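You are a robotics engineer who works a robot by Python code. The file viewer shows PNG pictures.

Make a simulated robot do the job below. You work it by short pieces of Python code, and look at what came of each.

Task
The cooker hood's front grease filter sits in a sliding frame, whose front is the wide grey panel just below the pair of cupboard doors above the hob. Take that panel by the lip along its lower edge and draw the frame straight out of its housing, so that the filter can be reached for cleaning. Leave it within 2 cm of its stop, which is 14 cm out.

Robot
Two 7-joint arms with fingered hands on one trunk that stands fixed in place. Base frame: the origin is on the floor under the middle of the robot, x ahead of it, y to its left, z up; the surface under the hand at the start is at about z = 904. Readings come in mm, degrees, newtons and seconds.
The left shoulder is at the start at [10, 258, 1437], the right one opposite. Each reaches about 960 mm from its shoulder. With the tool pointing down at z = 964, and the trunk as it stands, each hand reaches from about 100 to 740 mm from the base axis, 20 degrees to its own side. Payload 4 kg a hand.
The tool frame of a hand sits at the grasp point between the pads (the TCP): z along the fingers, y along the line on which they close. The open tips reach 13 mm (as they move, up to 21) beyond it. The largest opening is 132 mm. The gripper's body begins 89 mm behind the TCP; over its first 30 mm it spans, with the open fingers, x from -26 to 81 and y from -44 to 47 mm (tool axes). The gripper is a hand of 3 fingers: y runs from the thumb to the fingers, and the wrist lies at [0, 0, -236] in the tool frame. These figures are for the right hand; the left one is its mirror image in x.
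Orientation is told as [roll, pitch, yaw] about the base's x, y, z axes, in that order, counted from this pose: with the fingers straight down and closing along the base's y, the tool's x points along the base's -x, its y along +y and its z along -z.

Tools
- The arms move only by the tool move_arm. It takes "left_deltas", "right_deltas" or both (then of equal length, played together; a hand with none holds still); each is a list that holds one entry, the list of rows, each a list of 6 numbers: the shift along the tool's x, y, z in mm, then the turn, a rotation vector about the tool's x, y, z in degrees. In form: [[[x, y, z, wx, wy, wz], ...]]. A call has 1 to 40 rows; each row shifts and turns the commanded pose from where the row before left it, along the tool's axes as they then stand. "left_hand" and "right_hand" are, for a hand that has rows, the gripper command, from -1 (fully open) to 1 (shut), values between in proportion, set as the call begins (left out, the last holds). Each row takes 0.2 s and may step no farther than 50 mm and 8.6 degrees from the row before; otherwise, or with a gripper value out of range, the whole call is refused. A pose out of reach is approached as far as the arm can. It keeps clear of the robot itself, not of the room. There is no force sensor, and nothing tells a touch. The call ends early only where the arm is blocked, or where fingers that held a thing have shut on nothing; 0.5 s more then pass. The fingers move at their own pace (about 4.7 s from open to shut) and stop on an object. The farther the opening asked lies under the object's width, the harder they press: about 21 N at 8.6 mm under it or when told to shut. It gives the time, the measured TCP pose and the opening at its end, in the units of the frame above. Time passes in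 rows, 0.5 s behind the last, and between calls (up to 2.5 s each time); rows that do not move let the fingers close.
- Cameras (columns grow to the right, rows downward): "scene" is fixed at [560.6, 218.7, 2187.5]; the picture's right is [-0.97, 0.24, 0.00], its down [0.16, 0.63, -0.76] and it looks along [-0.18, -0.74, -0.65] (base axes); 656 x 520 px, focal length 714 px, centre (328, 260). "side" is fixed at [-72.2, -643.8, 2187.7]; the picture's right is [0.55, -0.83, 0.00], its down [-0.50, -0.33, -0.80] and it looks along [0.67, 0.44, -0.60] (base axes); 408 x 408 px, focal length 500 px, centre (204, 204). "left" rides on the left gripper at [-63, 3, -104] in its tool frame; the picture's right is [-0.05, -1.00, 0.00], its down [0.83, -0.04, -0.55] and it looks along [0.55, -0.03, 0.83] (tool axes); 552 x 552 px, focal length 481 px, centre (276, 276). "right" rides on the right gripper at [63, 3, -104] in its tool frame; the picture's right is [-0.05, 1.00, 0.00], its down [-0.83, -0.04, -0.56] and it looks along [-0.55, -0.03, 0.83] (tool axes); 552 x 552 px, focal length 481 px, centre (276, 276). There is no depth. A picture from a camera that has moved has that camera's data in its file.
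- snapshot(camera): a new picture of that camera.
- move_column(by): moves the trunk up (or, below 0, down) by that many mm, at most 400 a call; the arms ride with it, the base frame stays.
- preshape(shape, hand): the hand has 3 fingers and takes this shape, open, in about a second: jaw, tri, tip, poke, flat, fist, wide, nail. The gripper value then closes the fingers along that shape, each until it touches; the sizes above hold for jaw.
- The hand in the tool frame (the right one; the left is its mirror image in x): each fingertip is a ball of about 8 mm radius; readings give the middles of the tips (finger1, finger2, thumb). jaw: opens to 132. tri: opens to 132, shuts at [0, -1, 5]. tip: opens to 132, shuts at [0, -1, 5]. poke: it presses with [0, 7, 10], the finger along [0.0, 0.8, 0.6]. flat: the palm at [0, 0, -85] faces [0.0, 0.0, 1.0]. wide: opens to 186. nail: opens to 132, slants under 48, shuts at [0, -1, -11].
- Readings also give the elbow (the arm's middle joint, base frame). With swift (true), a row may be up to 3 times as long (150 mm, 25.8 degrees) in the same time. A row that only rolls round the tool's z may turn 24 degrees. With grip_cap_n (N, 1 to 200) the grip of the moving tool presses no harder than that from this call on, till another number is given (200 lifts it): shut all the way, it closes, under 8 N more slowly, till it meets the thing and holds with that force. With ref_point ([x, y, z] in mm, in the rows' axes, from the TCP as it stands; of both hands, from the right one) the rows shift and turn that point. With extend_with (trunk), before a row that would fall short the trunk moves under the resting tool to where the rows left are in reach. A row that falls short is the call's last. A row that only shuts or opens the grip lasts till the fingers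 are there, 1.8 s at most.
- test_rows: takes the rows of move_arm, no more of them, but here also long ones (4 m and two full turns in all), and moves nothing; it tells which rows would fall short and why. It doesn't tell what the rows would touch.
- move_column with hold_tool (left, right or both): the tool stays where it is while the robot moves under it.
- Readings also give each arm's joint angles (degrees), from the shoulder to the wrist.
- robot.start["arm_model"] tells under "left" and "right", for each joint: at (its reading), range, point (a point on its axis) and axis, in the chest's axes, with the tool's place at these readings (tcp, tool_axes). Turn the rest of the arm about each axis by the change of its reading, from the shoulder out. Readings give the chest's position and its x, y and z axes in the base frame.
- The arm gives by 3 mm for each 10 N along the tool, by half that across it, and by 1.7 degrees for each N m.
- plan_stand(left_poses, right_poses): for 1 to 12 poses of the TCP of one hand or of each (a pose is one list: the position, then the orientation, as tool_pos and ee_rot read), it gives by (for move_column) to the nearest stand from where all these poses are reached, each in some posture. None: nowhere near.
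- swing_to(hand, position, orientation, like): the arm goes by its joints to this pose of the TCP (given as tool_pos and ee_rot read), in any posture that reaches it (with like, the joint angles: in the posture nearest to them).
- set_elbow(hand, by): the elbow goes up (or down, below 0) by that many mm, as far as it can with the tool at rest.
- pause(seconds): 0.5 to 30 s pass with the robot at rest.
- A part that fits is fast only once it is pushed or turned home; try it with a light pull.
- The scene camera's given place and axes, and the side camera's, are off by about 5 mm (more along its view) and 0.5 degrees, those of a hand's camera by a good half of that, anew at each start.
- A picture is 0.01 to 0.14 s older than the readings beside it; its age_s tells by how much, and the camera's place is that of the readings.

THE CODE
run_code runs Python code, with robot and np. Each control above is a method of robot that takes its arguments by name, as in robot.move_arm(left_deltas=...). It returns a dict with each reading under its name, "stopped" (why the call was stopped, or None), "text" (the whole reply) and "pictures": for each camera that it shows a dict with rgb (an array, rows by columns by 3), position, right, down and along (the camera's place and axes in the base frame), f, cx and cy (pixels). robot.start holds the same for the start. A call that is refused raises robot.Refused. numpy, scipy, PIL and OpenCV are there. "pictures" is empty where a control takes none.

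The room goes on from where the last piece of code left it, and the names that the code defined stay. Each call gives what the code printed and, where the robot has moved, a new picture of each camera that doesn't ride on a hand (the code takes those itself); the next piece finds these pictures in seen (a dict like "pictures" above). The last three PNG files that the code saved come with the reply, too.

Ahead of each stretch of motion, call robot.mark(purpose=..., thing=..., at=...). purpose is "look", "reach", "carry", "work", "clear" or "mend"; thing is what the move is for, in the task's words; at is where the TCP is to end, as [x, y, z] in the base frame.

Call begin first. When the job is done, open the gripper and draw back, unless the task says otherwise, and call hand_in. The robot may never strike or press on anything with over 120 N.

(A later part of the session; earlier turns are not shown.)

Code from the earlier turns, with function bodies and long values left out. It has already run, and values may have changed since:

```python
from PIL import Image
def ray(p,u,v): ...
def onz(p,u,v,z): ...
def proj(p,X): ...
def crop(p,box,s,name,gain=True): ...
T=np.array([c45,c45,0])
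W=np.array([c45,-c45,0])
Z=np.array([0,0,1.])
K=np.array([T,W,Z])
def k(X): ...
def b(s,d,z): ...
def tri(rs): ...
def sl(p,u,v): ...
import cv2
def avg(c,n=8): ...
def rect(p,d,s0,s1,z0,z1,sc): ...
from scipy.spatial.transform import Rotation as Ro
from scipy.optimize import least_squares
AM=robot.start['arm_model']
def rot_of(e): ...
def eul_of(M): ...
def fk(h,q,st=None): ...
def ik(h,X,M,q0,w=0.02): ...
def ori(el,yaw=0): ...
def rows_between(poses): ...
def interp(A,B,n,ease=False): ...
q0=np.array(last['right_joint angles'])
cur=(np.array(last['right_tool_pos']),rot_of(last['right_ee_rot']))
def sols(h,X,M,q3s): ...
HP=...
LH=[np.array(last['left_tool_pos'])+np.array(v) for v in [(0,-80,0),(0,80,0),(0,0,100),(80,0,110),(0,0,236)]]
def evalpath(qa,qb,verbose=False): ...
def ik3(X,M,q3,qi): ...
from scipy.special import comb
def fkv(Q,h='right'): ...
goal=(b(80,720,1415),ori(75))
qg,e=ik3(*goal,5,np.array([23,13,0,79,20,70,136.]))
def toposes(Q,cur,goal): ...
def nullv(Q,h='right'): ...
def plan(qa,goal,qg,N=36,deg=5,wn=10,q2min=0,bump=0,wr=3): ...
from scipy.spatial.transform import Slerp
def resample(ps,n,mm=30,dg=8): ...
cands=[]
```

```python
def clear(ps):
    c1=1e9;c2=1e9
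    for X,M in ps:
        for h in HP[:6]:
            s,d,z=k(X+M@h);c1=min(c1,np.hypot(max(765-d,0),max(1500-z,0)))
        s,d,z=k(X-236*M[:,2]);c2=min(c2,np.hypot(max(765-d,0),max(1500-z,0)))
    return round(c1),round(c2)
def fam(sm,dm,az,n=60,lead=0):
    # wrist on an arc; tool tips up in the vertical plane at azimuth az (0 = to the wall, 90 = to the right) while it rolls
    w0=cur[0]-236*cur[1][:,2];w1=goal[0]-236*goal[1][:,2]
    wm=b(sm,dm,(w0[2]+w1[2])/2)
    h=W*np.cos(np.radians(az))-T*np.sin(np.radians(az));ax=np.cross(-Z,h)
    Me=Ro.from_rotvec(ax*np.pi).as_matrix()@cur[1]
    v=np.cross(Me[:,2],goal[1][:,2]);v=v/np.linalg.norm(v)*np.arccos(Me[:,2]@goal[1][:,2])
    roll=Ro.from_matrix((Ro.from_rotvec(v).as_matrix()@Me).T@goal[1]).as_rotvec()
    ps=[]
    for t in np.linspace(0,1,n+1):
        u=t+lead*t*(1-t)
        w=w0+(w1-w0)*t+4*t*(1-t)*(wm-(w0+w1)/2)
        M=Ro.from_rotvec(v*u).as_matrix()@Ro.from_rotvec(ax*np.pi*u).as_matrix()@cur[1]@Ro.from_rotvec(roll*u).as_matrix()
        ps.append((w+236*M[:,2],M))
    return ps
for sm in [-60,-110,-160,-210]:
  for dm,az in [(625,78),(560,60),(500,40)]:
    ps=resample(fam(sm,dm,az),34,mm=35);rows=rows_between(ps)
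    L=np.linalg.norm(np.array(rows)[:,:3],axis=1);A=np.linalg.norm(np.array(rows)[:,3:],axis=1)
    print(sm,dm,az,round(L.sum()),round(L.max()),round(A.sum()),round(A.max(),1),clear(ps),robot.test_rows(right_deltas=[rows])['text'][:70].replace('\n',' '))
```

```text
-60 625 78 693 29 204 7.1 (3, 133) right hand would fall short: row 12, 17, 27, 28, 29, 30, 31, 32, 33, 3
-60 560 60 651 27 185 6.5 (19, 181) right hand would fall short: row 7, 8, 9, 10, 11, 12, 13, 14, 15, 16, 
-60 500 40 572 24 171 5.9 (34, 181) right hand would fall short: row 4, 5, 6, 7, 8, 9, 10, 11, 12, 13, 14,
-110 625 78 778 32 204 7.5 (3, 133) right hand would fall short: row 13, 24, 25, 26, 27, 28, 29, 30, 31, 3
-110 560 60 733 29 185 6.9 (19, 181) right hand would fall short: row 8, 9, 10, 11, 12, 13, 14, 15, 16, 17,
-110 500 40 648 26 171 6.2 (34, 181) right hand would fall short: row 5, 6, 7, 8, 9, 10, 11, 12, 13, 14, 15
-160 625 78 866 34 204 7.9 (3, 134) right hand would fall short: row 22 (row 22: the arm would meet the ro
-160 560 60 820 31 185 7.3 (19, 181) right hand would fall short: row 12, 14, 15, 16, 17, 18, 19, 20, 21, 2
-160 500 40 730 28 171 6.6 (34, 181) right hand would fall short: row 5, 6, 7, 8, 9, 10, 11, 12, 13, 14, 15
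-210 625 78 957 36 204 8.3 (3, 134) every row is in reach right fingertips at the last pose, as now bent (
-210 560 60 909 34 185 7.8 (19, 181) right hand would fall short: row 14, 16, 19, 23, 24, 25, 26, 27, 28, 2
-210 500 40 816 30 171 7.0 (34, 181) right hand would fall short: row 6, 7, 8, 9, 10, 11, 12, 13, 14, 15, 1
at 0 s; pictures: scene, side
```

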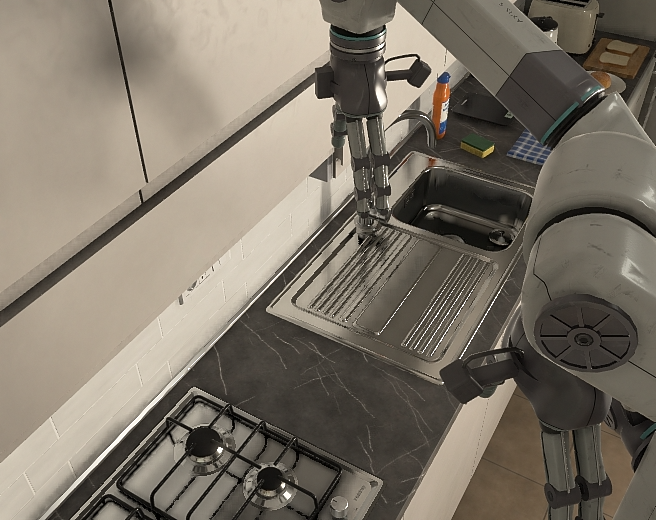

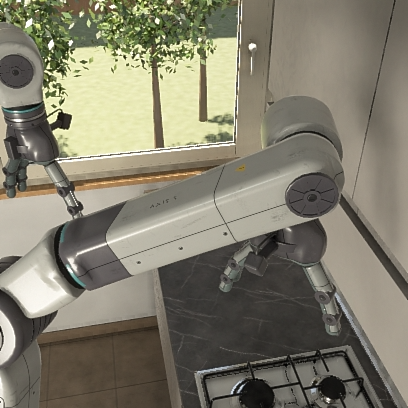

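```python
for sm in [-140,-180,-220,-260]:
  for dm,az,lead in [(630,92,0),(630,100,0),(630,95,-0.3),(630,95,0.3),(610,92,0)]:
    ps=resample(fam(sm,dm,az,lead=lead),36,mm=40);rows=rows_between(ps)
    L=np.linalg.norm(np.array(rows)[:,:3],axis=1);A=np.linalg.norm(np.array(rows)[:,3:],axis=1)
    print(sm,dm,az,lead,round(L.sum()),round(L.max()),round(A.sum()),round(A.max(),1),clear(ps),robot.test_rows(right_deltas=[rows])['text'][:70].replace('\n',' '))
# single swing alternative
def fsw(q):
    Q=q0+(q-q0)*np.linspace(0,1,25)[:,None];Q2=q+(qg2-q)*np.linspace(0,1,12)[:,None]
    t,Rr,pts=fkv(np.vstack([Q,Q2]))
    P=np.concatenate([t[:,None]+np.einsum('nij,mj->nmi',Rr,HP),np.stack([pts[3],pts[4],(pts[4]+pts[5])/2,pts[5]],1)],1);Pk=P@K.T
    a=765-Pk[...,1];bb=1500-Pk[...,2]
    cl=np.where((a>0)|(bb>0),np.hypot(np.maximum(a,0),np.maximum(bb,0)),np.maximum(a,bb))
    cL=np.min([np.linalg.norm(P-l,axis=-1) for l in LH],0)
    need=np.r_[np.full(len(HP),60.),120,120,120,135]
    A,B=t[0],t[24];u=(B-A)/np.linalg.norm(B-A);dv=np.linalg.norm(t[:25]-(A+np.clip((t[:25]-A)@u,0,np.linalg.norm(B-A))[:,None]*u),axis=1)
    return np.r_[np.maximum(need-cl,0).ravel()*5,np.maximum(160-cL,0).ravel()*3,np.maximum(dv-175,0)*5,(t[24]-goal[0])*.5,Ro.from_matrix(Rr[24]@goal[1].T).as_rotvec(degrees=True)*1.5]
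qg2=np.array([20,28,-14,88,44,72,120.])
r=least_squares(fsw,[20,40,-10,130,100,80,60.],bounds=([-60,10,-140,5,-160,-110,-165],[165,140,140,138,160,110,165]))
print(r.x,r.cost,evalpath(q0,r.x,True))
```

```text
-140 630 92 0 838 34 222 7.3 (1, 128) right hand would fall short: row 25, 28, 29, 30, 31, 32, 33 (row 25: t
-140 630 100 0 837 35 234 7.5 (4, 129) right hand would fall short: row 24, 28, 29, 30, 31, 32, 34 (row 24: t
-140 630 95 -0.3 830 34 226 7.3 (24, 129) right hand would fall short: row 21, 29, 30, 31, 32, 33, 34, 35, 36 (r
-140 630 95 0.3 857 36 226 7.5 (0, 128) right hand would fall short: row 25, 27, 28, 29, 30, 31, 32, 33, 34, 3
-140 610 92 0 840 34 222 7.3 (7, 148) right hand would fall short: row 26, 27, 28, 29, 30, 31, 32, 33, 34, 3
-180 630 92 0 910 36 222 7.5 (2, 128) every row is in reach right fingertips at the last pose, as now bent (
-180 630 100 0 909 37 234 7.8 (4, 128) right hand would fall short: row 27, 28, 29, 30, 31, 32, 33, 34, 35, 3
-180 630 95 -0.3 901 36 226 7.6 (24, 129) right hand would fall short: row 28, 29, 30, 31, 32, 33, 34, 35, 36 (r
-180 630 95 0.3 927 38 226 7.7 (0, 129) every row is in reach right fingertips at the last pose, as now bent (
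-180 610 92 0 912 36 222 7.5 (6, 147) right hand would fall short: row 24 (row 24: the arm would meet the ro
-220 630 92 0 983 38 222 7.8 (0, 128) every row is in reach right fingertips at the last pose, as now bent (
-220 630 100 0 982 38 234 8.0 (5, 128) every row is in reach right fingertips at the last pose, as now bent (
-220 630 95 -0.3 973 38 226 7.8 (24, 129) every row is in reach right fingertips at the last pose, as now bent (
-220 630 95 0.3 999 39 226 8.0 (0, 128) every row is in reach right fingertips at the last pose, as now bent (
-220 610 92 0 986 38 222 7.8 (5, 147) every row is in reach right fingertips at the last pose, as now bent (
-260 630 92 0 1058 39 222 8.1 (0, 129) every row is in reach right fingertips at the last pose, as now bent (
-260 630 100 0 1056 40 234 8.3 (6, 128) every row is in reach right fingertips at the last pose, as now bent (
-260 630 95 -0.3 1046 39 226 8.1 (24, 129) every row is in reach right fingertips at the last pose, as now bent (
-260 630 95 0.3 1072 41 226 8.3 (0, 128) every row is in reach right fingertips at the last pose, as now bent (
-260 610 92 0 1060 39 222 8.1 (6, 147) every row is in reach right fingertips at the last pose, as now bent (
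[ -87.  580. 1710.] [ 0.  0. -1.] wr [ -88.  579. 1946.] el [ -83.  246. 1760.]
[-155.  615. 1690.] [-0.08 -0.01 -1.  ] wr [-137.  618. 1926.] el [ -61.  292. 1742.]
[-214.  629. 1690.] [-0.21 -0.01 -0.98] wr [-163.  631. 1921.] el [ -40.  333. 1715.]
[-251.  626. 1711.] [-0.4  -0.01 -0.91] wr [-155.  629. 1927.] el [ -20.  369. 1682.]
[-254.  618. 1747.] [-0.62 -0.03 -0.78] wr [-108.  624. 1932.] el [  -1.  400. 1641.]
[-218.  610. 1786.] [-0.82 -0.05 -0.57] wr [ -24.  622. 1920.] el [  15.  425. 1593.]
[-141.  609. 1808.] [-0.96 -0.07 -0.27] wr [  86.  625. 1872.] el [  27.  444. 1539.]
[ -34.  615. 1797.] [-0.99 -0.06  0.08] wr [ 201.  630. 1777.] el [  32.  456. 1479.]
[  87.  623. 1737.] [-0.89 -0.02  0.45] wr [ 298.  628. 1632.] el [  28.  461. 1415.]
[ 198.  624. 1623.] [-0.66  0.05  0.75] wr [ 354.  611. 1446.] el [  15.  458. 1349.]
[ 276.  608. 1462.] [-0.31  0.15  0.94] wr [ 350.  572. 1240.] el [ -11.  447. 1286.]
[ 61.19  16.16 -67.76  60.54  70.7  110.    89.02] 7186.995294916262 {'dev': 177, 'sink': 0, 'hood': 58, 'left': 167}
at 0 s; pictures: scene, side
```

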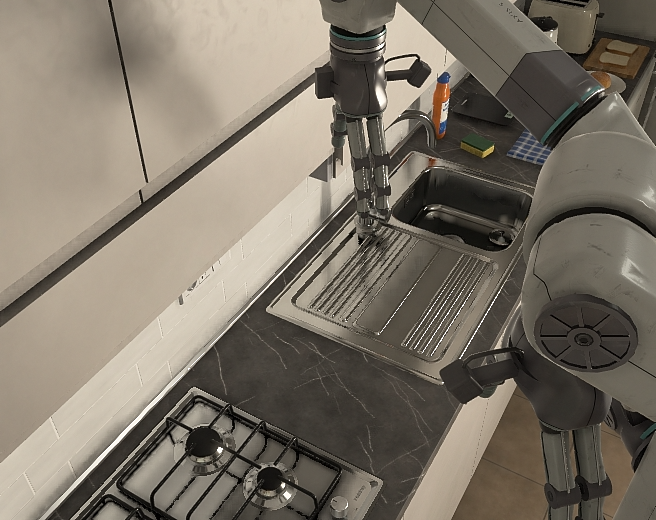

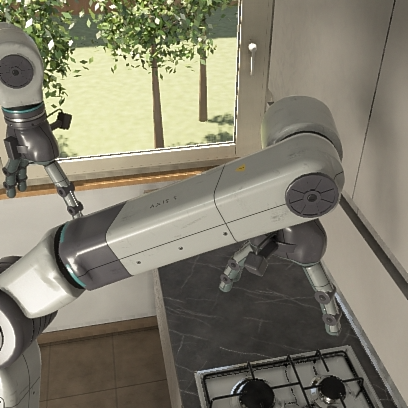

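```python
goal=(b(80,695,1400),ori(78))
HP[:3]=[[12,50,21],[-12,50,21],[0,-52,21]]
for sm,dm,az,lead in [(-220,615,95,-0.2),(-240,615,95,-0.2),(-200,615,95,-0.2),(-230,620,92,-0.15)]:
    ps=resample(fam(sm,dm,az,lead=lead),36,mm=40);rows=rows_between(ps)
    L=np.linalg.norm(np.array(rows)[:,:3],axis=1);A=np.linalg.norm(np.array(rows)[:,3:],axis=1)
    print(sm,dm,az,lead,round(L.sum()),round(L.max()),round(A.sum()),round(A.max(),1),clear(ps),robot.test_rows(right_deltas=[rows])['text'][:70].replace('\n',' '))
for X,M in ps[::3]: print(k(X).round(),k(M[:,2]),k(M[:,1]),k(X-236*M[:,2]).round())
```

```text
-220 615 95 -0.2 975 37 227 7.9 (46, 145) right hand would fall short: row 25 (row 25: the arm would meet the ro
-240 615 95 -0.2 1012 38 227 8.0 (46, 145) every row is in reach right fingertips at the last pose, as now bent (
-200 615 95 -0.2 939 37 227 7.7 (46, 145) right hand would fall short: row 26, 27, 28, 29, 30, 31, 32, 33, 35, 3
-230 620 92 -0.15 995 38 223 7.8 (40, 140) every row is in reach right fingertips at the last pose, as now bent (
[ -87.  585. 1707.] [ 0.  0. -1.] [ 0.71 -0.71  0.  ] [ -88.  584. 1943.]
[-165.  586. 1664.] [-0.16 -0.01 -0.99] [ 0.78 -0.62 -0.11] [-128.  589. 1898.]
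[-263.  587. 1615.] [-0.38 -0.03 -0.93] [ 0.82 -0.48 -0.32] [-174.  595. 1833.]
[-355.  590. 1573.] [-0.61 -0.05 -0.79] [ 0.76 -0.31 -0.57] [-211.  602. 1760.]
[-428.  595. 1545.] [-0.82 -0.06 -0.56] [ 0.57 -0.1  -0.82] [-234.  610. 1678.]
[-463.  604. 1531.] [-0.96 -0.05 -0.26] [ 0.26  0.11 -0.96] [-236.  617. 1594.]
[-453.  618. 1527.] [-1.   -0.02  0.07] [-0.07  0.33 -0.94] [-217.  623. 1511.]
[-398.  634. 1523.] [-0.92  0.02  0.38] [-0.31  0.53 -0.78] [-180.  629. 1433.]
[-313.  651. 1513.] [-0.77  0.07  0.64] [-0.41  0.71 -0.57] [-132.  634. 1363.]
[-213.  666. 1494.] [-0.57  0.12  0.81] [-0.38  0.84 -0.39] [ -78.  638. 1302.]
[-108.  679. 1467.] [-0.36  0.16  0.92] [-0.27  0.93 -0.27] [ -22.  641. 1250.]
[  -2.  689. 1432.] [-0.16  0.19  0.97] [-0.12  0.97 -0.21] [  35.  644. 1203.]
[  80.  695. 1400.] [0.   0.21 0.98] [-0.    0.98 -0.21] [  80.  646. 1169.]
at 0 s; pictures: scene, side
```

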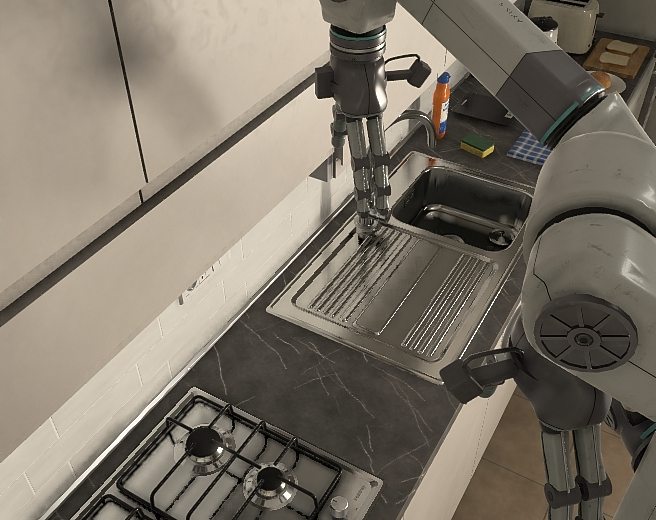

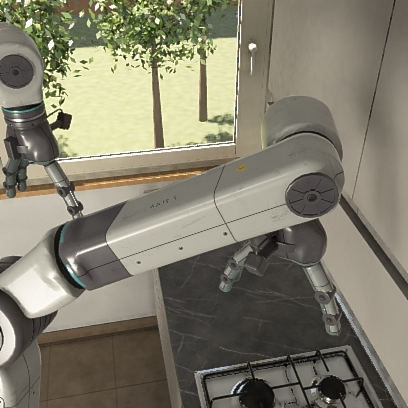

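```python
ps=resample(fam(-245,617,95,lead=-0.2),36,mm=40);rows=rows_between(ps)
tr=robot.test_rows(right_deltas=[rows])['text'];print(tr,clear(ps))
assert tr.startswith('every')
robot.mark(purpose='reach',thing="lip along the lower edge of the hood's front panel",at=[float(v) for v in goal[0]])
last=robot.move_arm(right_deltas=[rows],right_hand=0.0)
print(last['text'])
cmd=goal
R1=avg('right',4)
Image.fromarray(R1['rgb'].astype(np.uint8)).resize((1104,1104),Image.LANCZOS).save('r1.png')
print(k(R1['position']),k(R1['along']),k(R1['right']),k(R1['down']))
```

```text
every row is in reach
right fingertips at the last pose, as now bent (base frame): [[589.0, -493.0, 1392.0], [606.0, -476.0, 1392.0], [494.0, -382.0, 1422.0]] (46, 143)
time_s: 8.4
left_tool_pos: [335.5, -54.7, 1706.4]
left_ee_rot: [0.0, -0.1, 0.0]
left_opening: 132.0
left_shape: jaw
left_fingertips: [[-11.9, 73.0, 5.3], [12.5, 73.4, 5.5], [0.2, -74.8, 4.0]]
left_joint angles: [168.1, -9.2, -146.5, 49.6, 1.1, 115.1, -55.0]
left_elbow: [103.7, 186.2, 1756.7]
right_tool_pos: [545.0, -433.5, 1403.7]
right_ee_rot: [-168.0, -0.1, 45.1]
right_opening: 66.2
right_shape: jaw
right_fingertips: [[11.3, 40.6, 5.9], [-11.8, 41.2, 5.5], [-0.4, -42.5, 4.0]]
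right_joint angles: [22.3, -4.7, 16.5, 81.8, -4.3, 67.8, 149.1]
right_elbow: [167.9, -238.6, 1136.5]
right joints allow a turn about the tool's z of: [60.0, -60.0]
trunk travel left (down, up): [-462.0, 0.0]
chest position: [-26.5, -2.3, 1436.2]
chest axes: [[1.0, 0.0, -0.0022], [0.0, 1.0, 0.001], [0.0022, -0.001, 1.0]]
[  14.71  673.87 1300.2 ] [0.55 0.14 0.82] [ 0.05  0.98 -0.21] [ 0.83 -0.16 -0.53]
at 8 s; pictures: scene, side, r1.png
```

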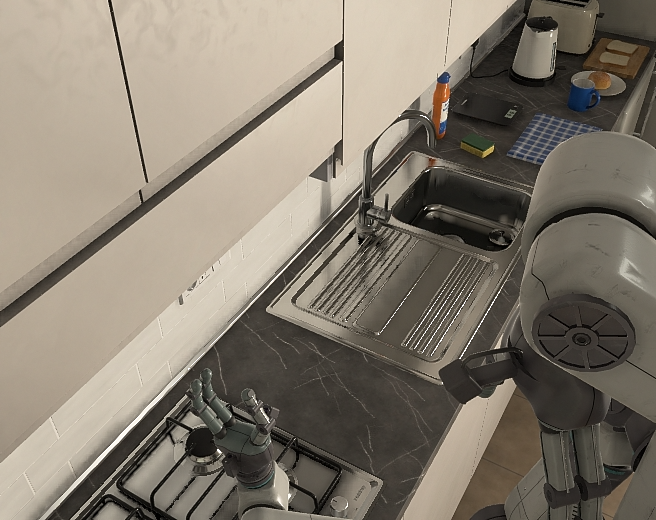

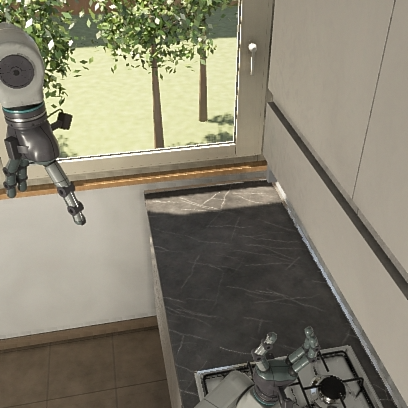

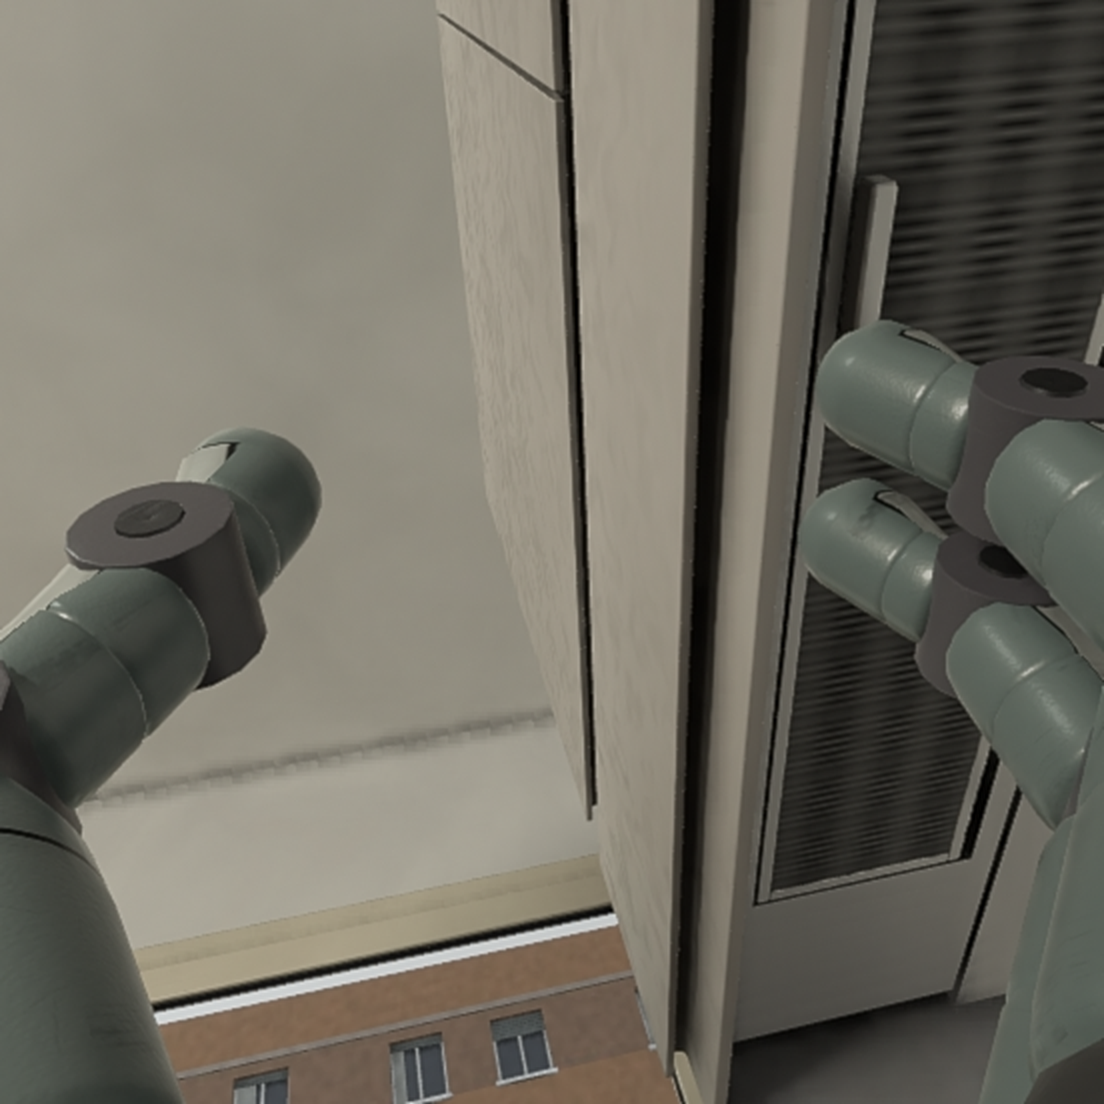

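```python
def unroll(p,a0,a1,t0,t1,na=1200,nt=1000):
    # columns: angle from vertical in the d-z plane; rows: s / radial distance
    A,TT=np.meshgrid(np.radians(np.linspace(a0,a1,na)),np.linspace(t0,t1,nt))
    X=TT[...,None]*T+np.sin(A)[...,None]*W+np.cos(A)[...,None]*Z
    z=X@p['along'];u=p['cx']+p['f']*(X@p['right'])/z;v=p['cy']+p['f']*(X@p['down'])/z
    return cv2.remap(p['rgb'].astype(np.float32),(u-.5).astype(np.float32),(v-.5).astype(np.float32),cv2.INTER_CUBIC)
def saveun(p,a0,a1,t0,t1,name):
    a=unroll(p,a0,a1,t0,t1);a=(255*np.clip(a/190,0,1)**.7).astype(np.uint8).copy()
    for g in range(int(a0),int(a1)+1,2):
        x=int((g-a0)/(a1-a0)*1199);cv2.line(a,(x,0),(x,15),(255,0,0),1);cv2.putText(a,str(g),(x-8,28),0,.4,(255,0,0))
    for g in np.arange(np.ceil(t0*5)/5,t1,.2):
        y=int((g-t0)/(t1-t0)*999);cv2.line(a,(0,y),(15,y),(255,0,0),1);cv2.putText(a,'%.1f'%g,(18,y+4),0,.4,(255,0,0))
    Image.fromarray(a).save(name)
saveun(R1,5,53,0,2.6,'a.png')
S1=avg('scene');D1=avg('side')
crop(S1,(280,20,400,200),7,'b.png')
crop(R1,(280,400,420,552),8,'c.png')
def ang(p,u,v):
    o,d=ray(p,u,v);d=k(d);return round(np.degrees(np.arctan2(d[1],d[2])),2),round(d[0]/np.hypot(d[1],d[2]),3)
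for nm,pts in [('face bot',[(700,10),(668,1060)]),('groove start',[(713,10),(675,1050)]),('lip front bot',[(810,10),(718,1090)]),('lip back bot',[(838,10),(728,1090)])]:
    print(nm,[ang(R1,u/2,v/2) for u,v in pts])
```

```text
face bot [(np.float64(19.41), np.float64(0.081)), (np.float64(19.16), np.float64(1.836))]
groove start [(np.float64(20.07), np.float64(0.082)), (np.float64(19.88), np.float64(1.799))]
lip front bot [(np.float64(24.94), np.float64(0.085)), (np.float64(24.76), np.float64(1.918))]
lip back bot [(np.float64(26.31), np.float64(0.086)), (np.float64(25.84), np.float64(1.911))]
at 8 s; pictures: a.png, b.png, c.png
```

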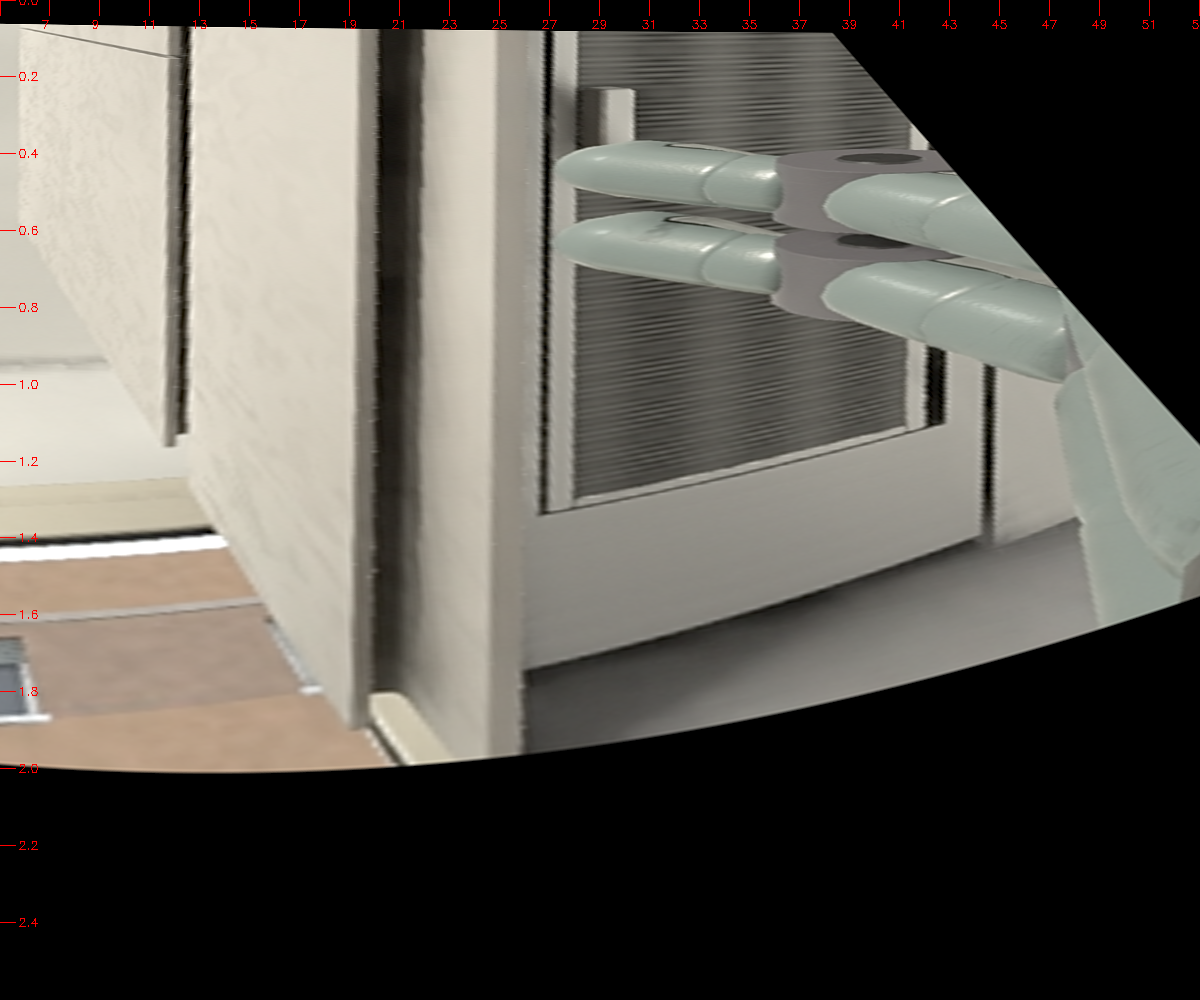

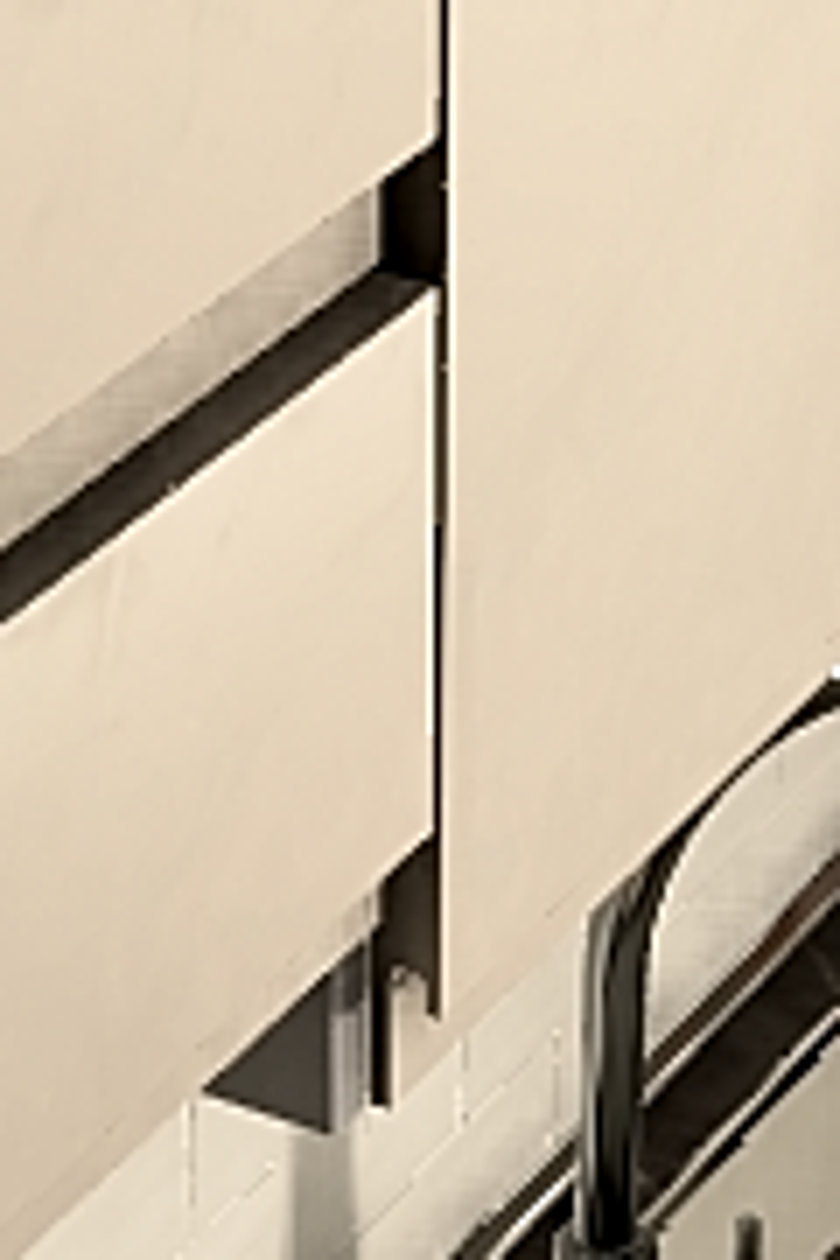

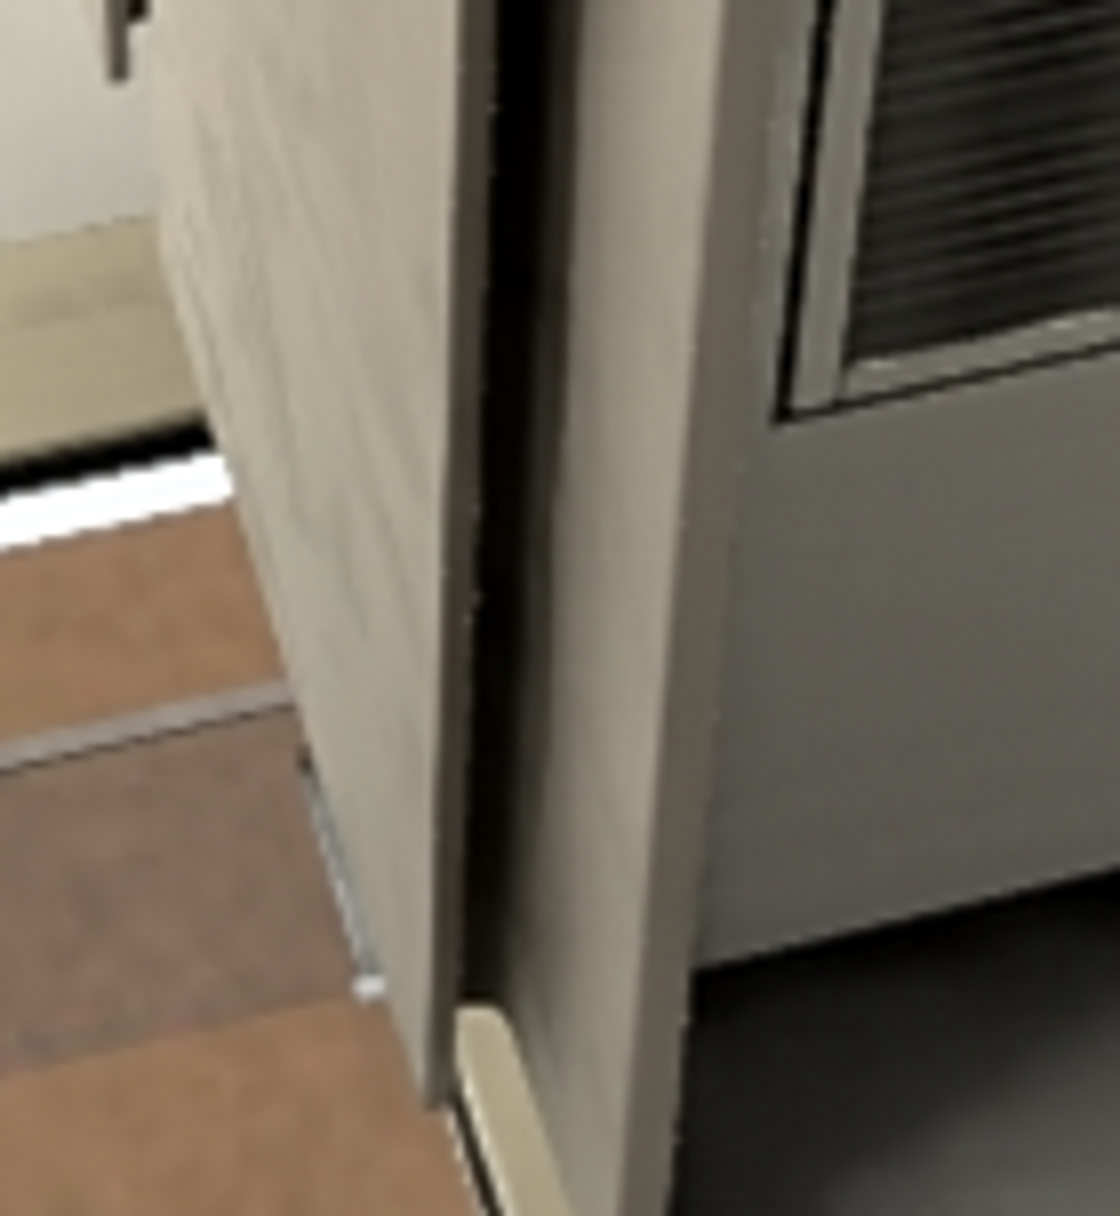

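```python
def now(): return (np.array(last['right_tool_pos']),rot_of(last['right_ee_rot']))
g2=(b(42,776,1468),ori(90))
ps=[now()]+interp(now(),g2,6,ease=True);rows=rows_between(ps)
full=ps+[(b(42,776,1524),ori(90))]+[(b(42,776-20*i,1524),ori(90)) for i in range(1,8)]+[(b(42,636,1460),ori(90)),(b(42,590,1400),ori(90))]
tr=robot.test_rows(right_deltas=[rows_between(full)])['text'];print(tr)
assert tr.startswith('every')
robot.mark(purpose='reach',thing="lip along the lower edge of the hood's front panel",at=[float(v) for v in g2[0]])
last=robot.move_arm(right_deltas=[rows],right_hand=0.4)
print(last['text']);print(k(now()[0]))
R2=avg('right',4)
Image.fromarray(R2['rgb'].astype(np.uint8)).resize((1104,1104),Image.LANCZOS).save('r2.png')
print(k(R2['position']))
saveun(R2,-20,28,0,2.6,'a.png')
```

```text
every row is in reach
right fingertips at the last pose, as now bent (base frame): [[468.0, -424.0, 1404.0], [485.0, -407.0, 1404.0], [418.0, -357.0, 1403.0]]
time_s: 10.2
left_tool_pos: [335.2, -54.3, 1706.7]
left_ee_rot: [0.0, -0.1, 0.0]
left_opening: 132.0
left_shape: jaw
left_fingertips: [[-11.9, 73.0, 5.3], [12.5, 73.4, 5.5], [0.2, -74.8, 4.0]]
left_joint angles: [168.3, -9.0, -146.5, 50.0, 1.0, 115.0, -55.0]
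left_elbow: [103.9, 186.4, 1758.0]
right_tool_pos: [578.0, -519.4, 1466.0]
right_ee_rot: [-179.9, 0.1, 45.1]
right_opening: 39.8
right_shape: jaw
right_fingertips: [[11.8, 27.6, 4.3], [-11.4, 27.1, 5.3], [0.2, -29.2, 3.9]]
right_joint angles: [39.1, 12.2, 14.0, 59.2, 0.3, 80.1, 153.5]
right_elbow: [243.2, -335.1, 1198.9]
right joints allow a turn about the tool's z of: [40.0, -340.0]
trunk travel left (down, up): [-462.0, 0.0]
chest position: [-26.6, -1.4, 1437.0]
chest axes: [[1.0, 0.0, -0.0025], [0.0, 1.0, 0.0015], [0.0025, -0.0015, 1.0]]
[  41.44  775.98 1466.  ]
[ -20.58  778.17 1361.9 ]
at 10 s; pictures: scene, side, r2.png, a.png
```

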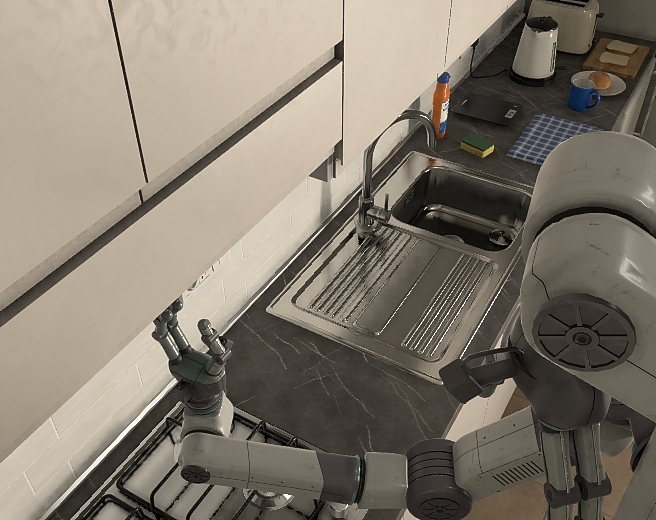

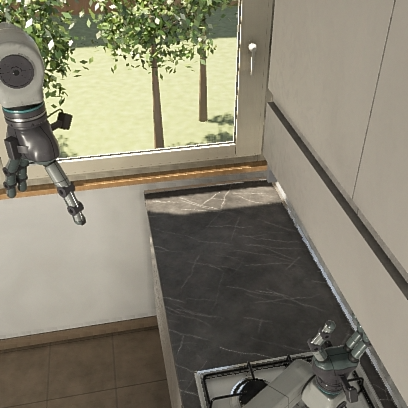

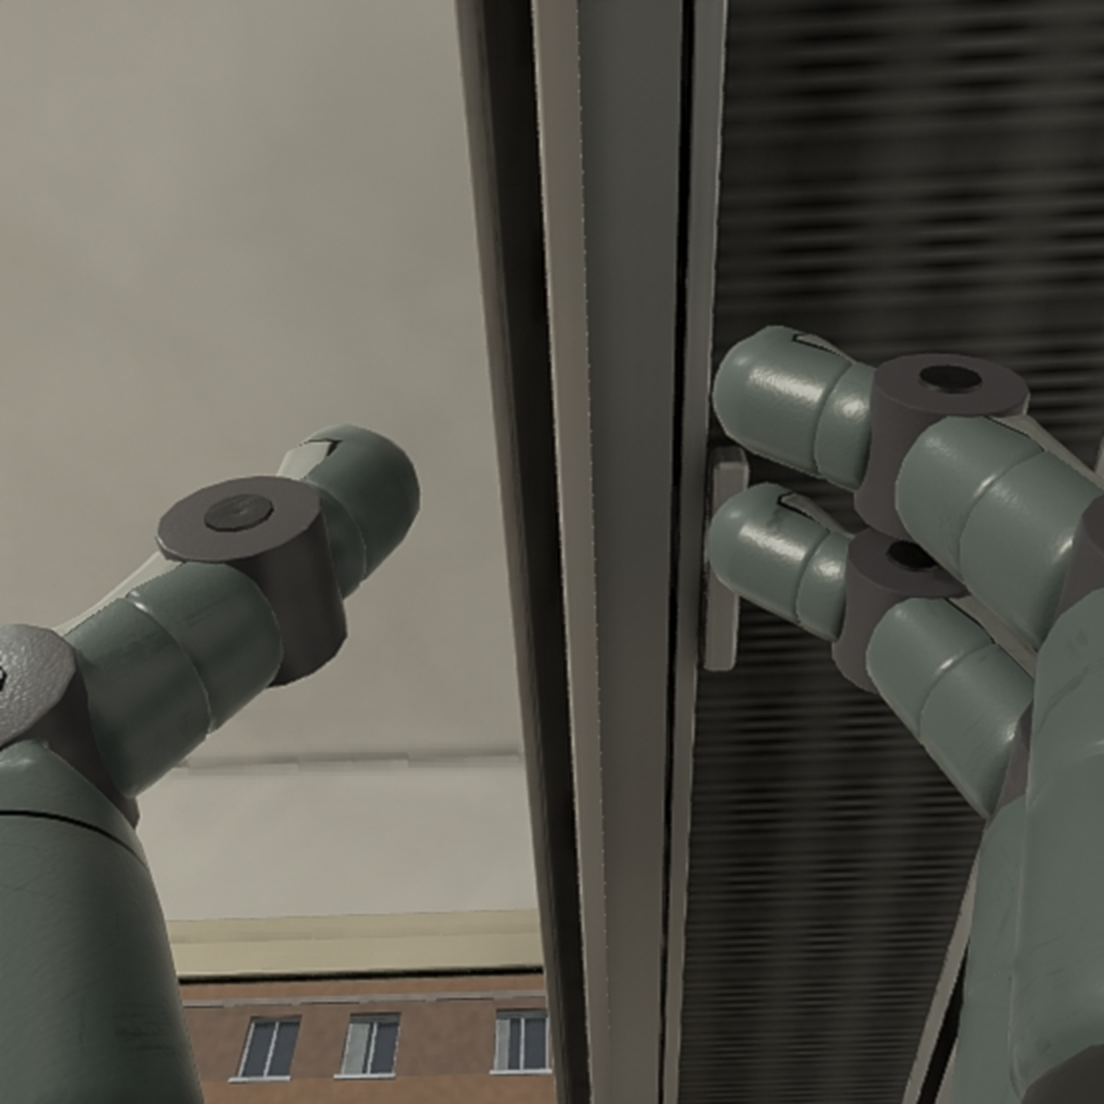

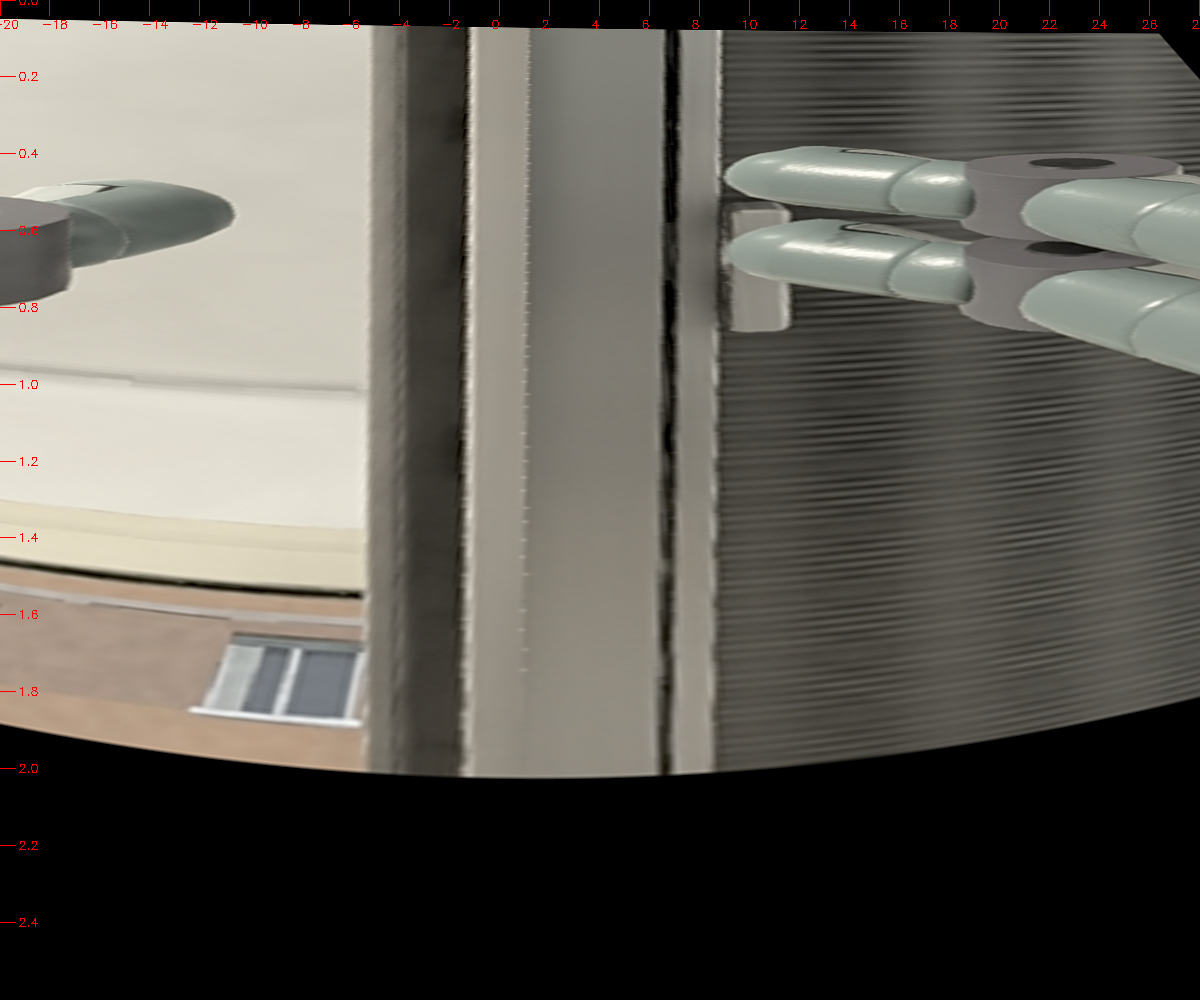

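```python
g3=(b(42,778,1527),ori(90))
ps=[now()]+interp(now(),g3,5,ease=True)
robot.mark(purpose='reach',thing="lip along the lower edge of the hood's front panel",at=[float(v) for v in g3[0]])
last=robot.move_arm(right_deltas=[rows_between(ps)])
print(last['stopped'],k(now()[0]),last['right_ee_rot'])
if last['stopped'] is None and np.linalg.norm(now()[0]-g3[0])<5:
    last=robot.move_arm(right_deltas=[[[0]*6]],right_hand=1.0)
print(last['text']);print(k(now()[0]))
R3=avg('right',4)
Image.fromarray(R3['rgb'].astype(np.uint8)).resize((1104,1104),Image.LANCZOS).save('r3.png')
```

```text
None [  43.13  778.24 1528.7 ] [-179.8, 0.1, 45.0]
time_s: 14.1
left_tool_pos: [335.5, -54.7, 1706.7]
left_ee_rot: [0.0, -0.1, 0.0]
left_opening: 132.0
left_shape: jaw
left_fingertips: [[-11.9, 73.0, 5.3], [12.5, 73.4, 5.5], [0.2, -74.8, 4.0]]
left_joint angles: [168.3, -8.9, -146.5, 50.1, 1.0, 115.0, -55.0]
left_elbow: [103.2, 189.4, 1757.2]
right_tool_pos: [581.3, -520.3, 1529.2]
right_ee_rot: [-179.8, 0.1, 45.0]
right_opening: 4.0
right_shape: jaw
right_fingertips: [[11.3, 8.8, 5.5], [-12.0, 8.0, 4.6], [0.7, -10.2, 2.6]]
right_joint angles: [41.8, 12.0, 14.7, 64.7, -1.2, 72.0, 154.2]
right_elbow: [251.4, -337.3, 1210.3]
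right joints allow a turn about the tool's z of: [40.0, -350.0]
trunk travel left (down, up): [-462.0, 0.0]
chest position: [-26.1, -1.9, 1437.3]
chest axes: [[1.0, 0.0, -0.0028], [0.0, 1.0, 0.0018], [0.0028, -0.0018, 1.0]]
[  43.13  778.95 1529.2 ]
at 14 s; pictures: scene, side, r3.png
```

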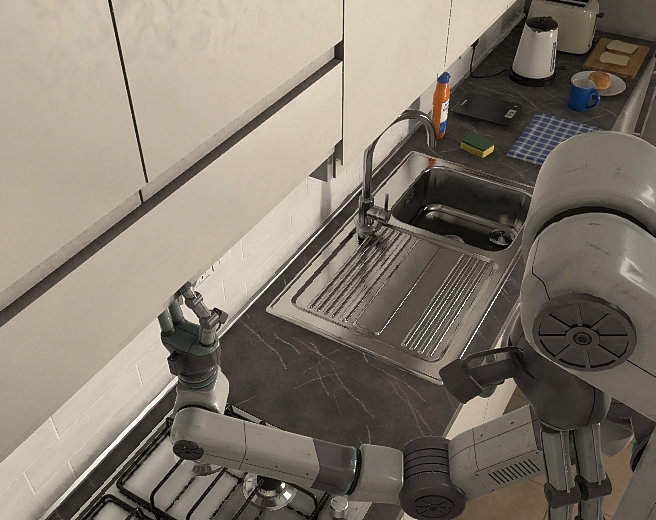

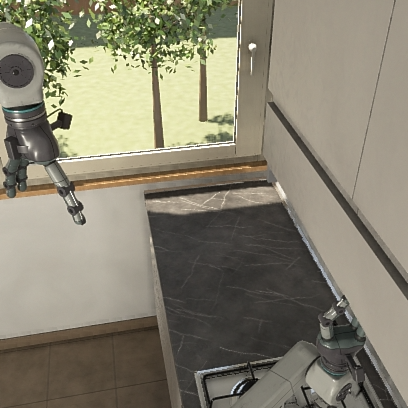

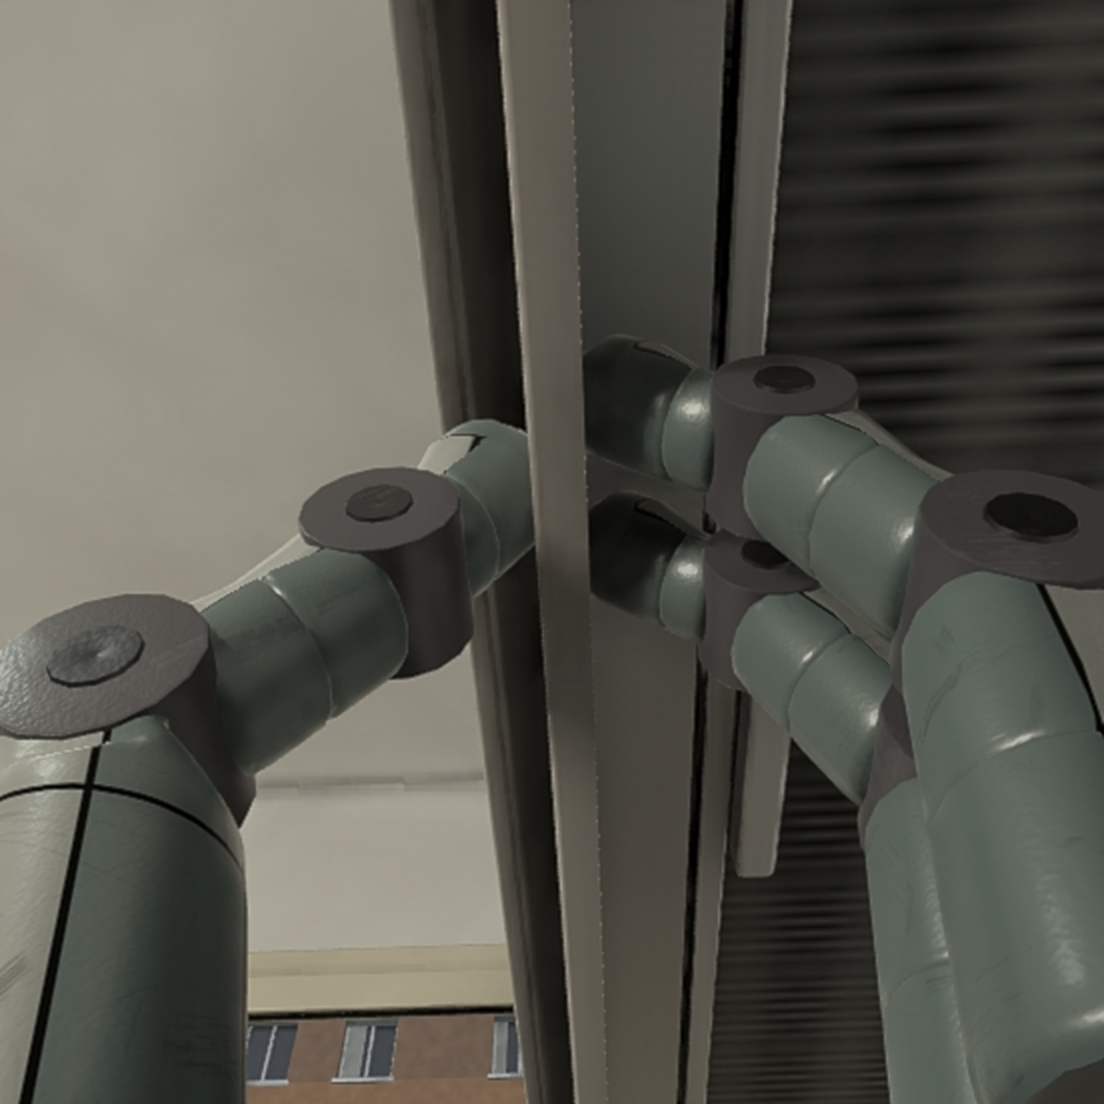

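```python
A=now();grip0=A
g4=(A[0]-137*W,A[1])
ps=[A]+interp(A,g4,15,ease=True);rows=rows_between(ps)
tr=robot.test_rows(right_deltas=[rows])['text'];print(tr);assert tr.startswith('every')
robot.mark(purpose='work',thing="sliding frame of the hood's front grease filter",at=[float(v) for v in g4[0]])
last=robot.move_arm(right_deltas=[rows])
print(last['text']);print(k(now()[0]),k(now()[0]-A[0]))
R4=avg('right',4)
Image.fromarray(R4['rgb'].astype(np.uint8)).resize((1104,1104),Image.LANCZOS).save('r4.png')
```

```text
every row is in reach
right fingertips at the last pose, as now bent (base frame): [[482.0, -436.0, 1533.0], [499.0, -419.0, 1533.0], [477.0, -415.0, 1531.0]]
time_s: 17.5
left_tool_pos: [337.5, -55.6, 1707.2]
left_ee_rot: [0.1, -0.1, 0.0]
left_opening: 132.0
left_shape: jaw
left_fingertips: [[-11.9, 73.0, 5.3], [12.5, 73.4, 5.5], [0.2, -74.8, 4.0]]
left_joint angles: [168.3, -9.0, -146.5, 49.9, 1.0, 115.1, -55.0]
left_elbow: [104.8, 189.7, 1756.0]
right_tool_pos: [484.8, -424.2, 1527.0]
right_ee_rot: [-179.6, 0.1, 45.1]
right_opening: 2.9
right_shape: jaw
right_fingertips: [[11.3, 8.8, 5.5], [-12.0, 8.0, 4.6], [0.7, -10.2, 2.6]]
right_joint angles: [23.5, -0.7, 14.8, 97.4, -7.4, 59.8, 152.1]
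right_elbow: [172.8, -261.2, 1136.9]
right joints allow a turn about the tool's z of: [70.0, -80.0]
trunk travel left (down, up): [-462.0, 0.0]
chest position: [-26.1, -3.7, 1434.9]
chest axes: [[1.0, -0.0001, -0.0027], [0.0001, 1.0, 0.0023], [0.0027, -0.0023, 1.0]]
[  42.85  642.76 1527.  ] [  -0.28 -136.19   -2.2 ]
at 18 s; pictures: scene, side, r4.png
```

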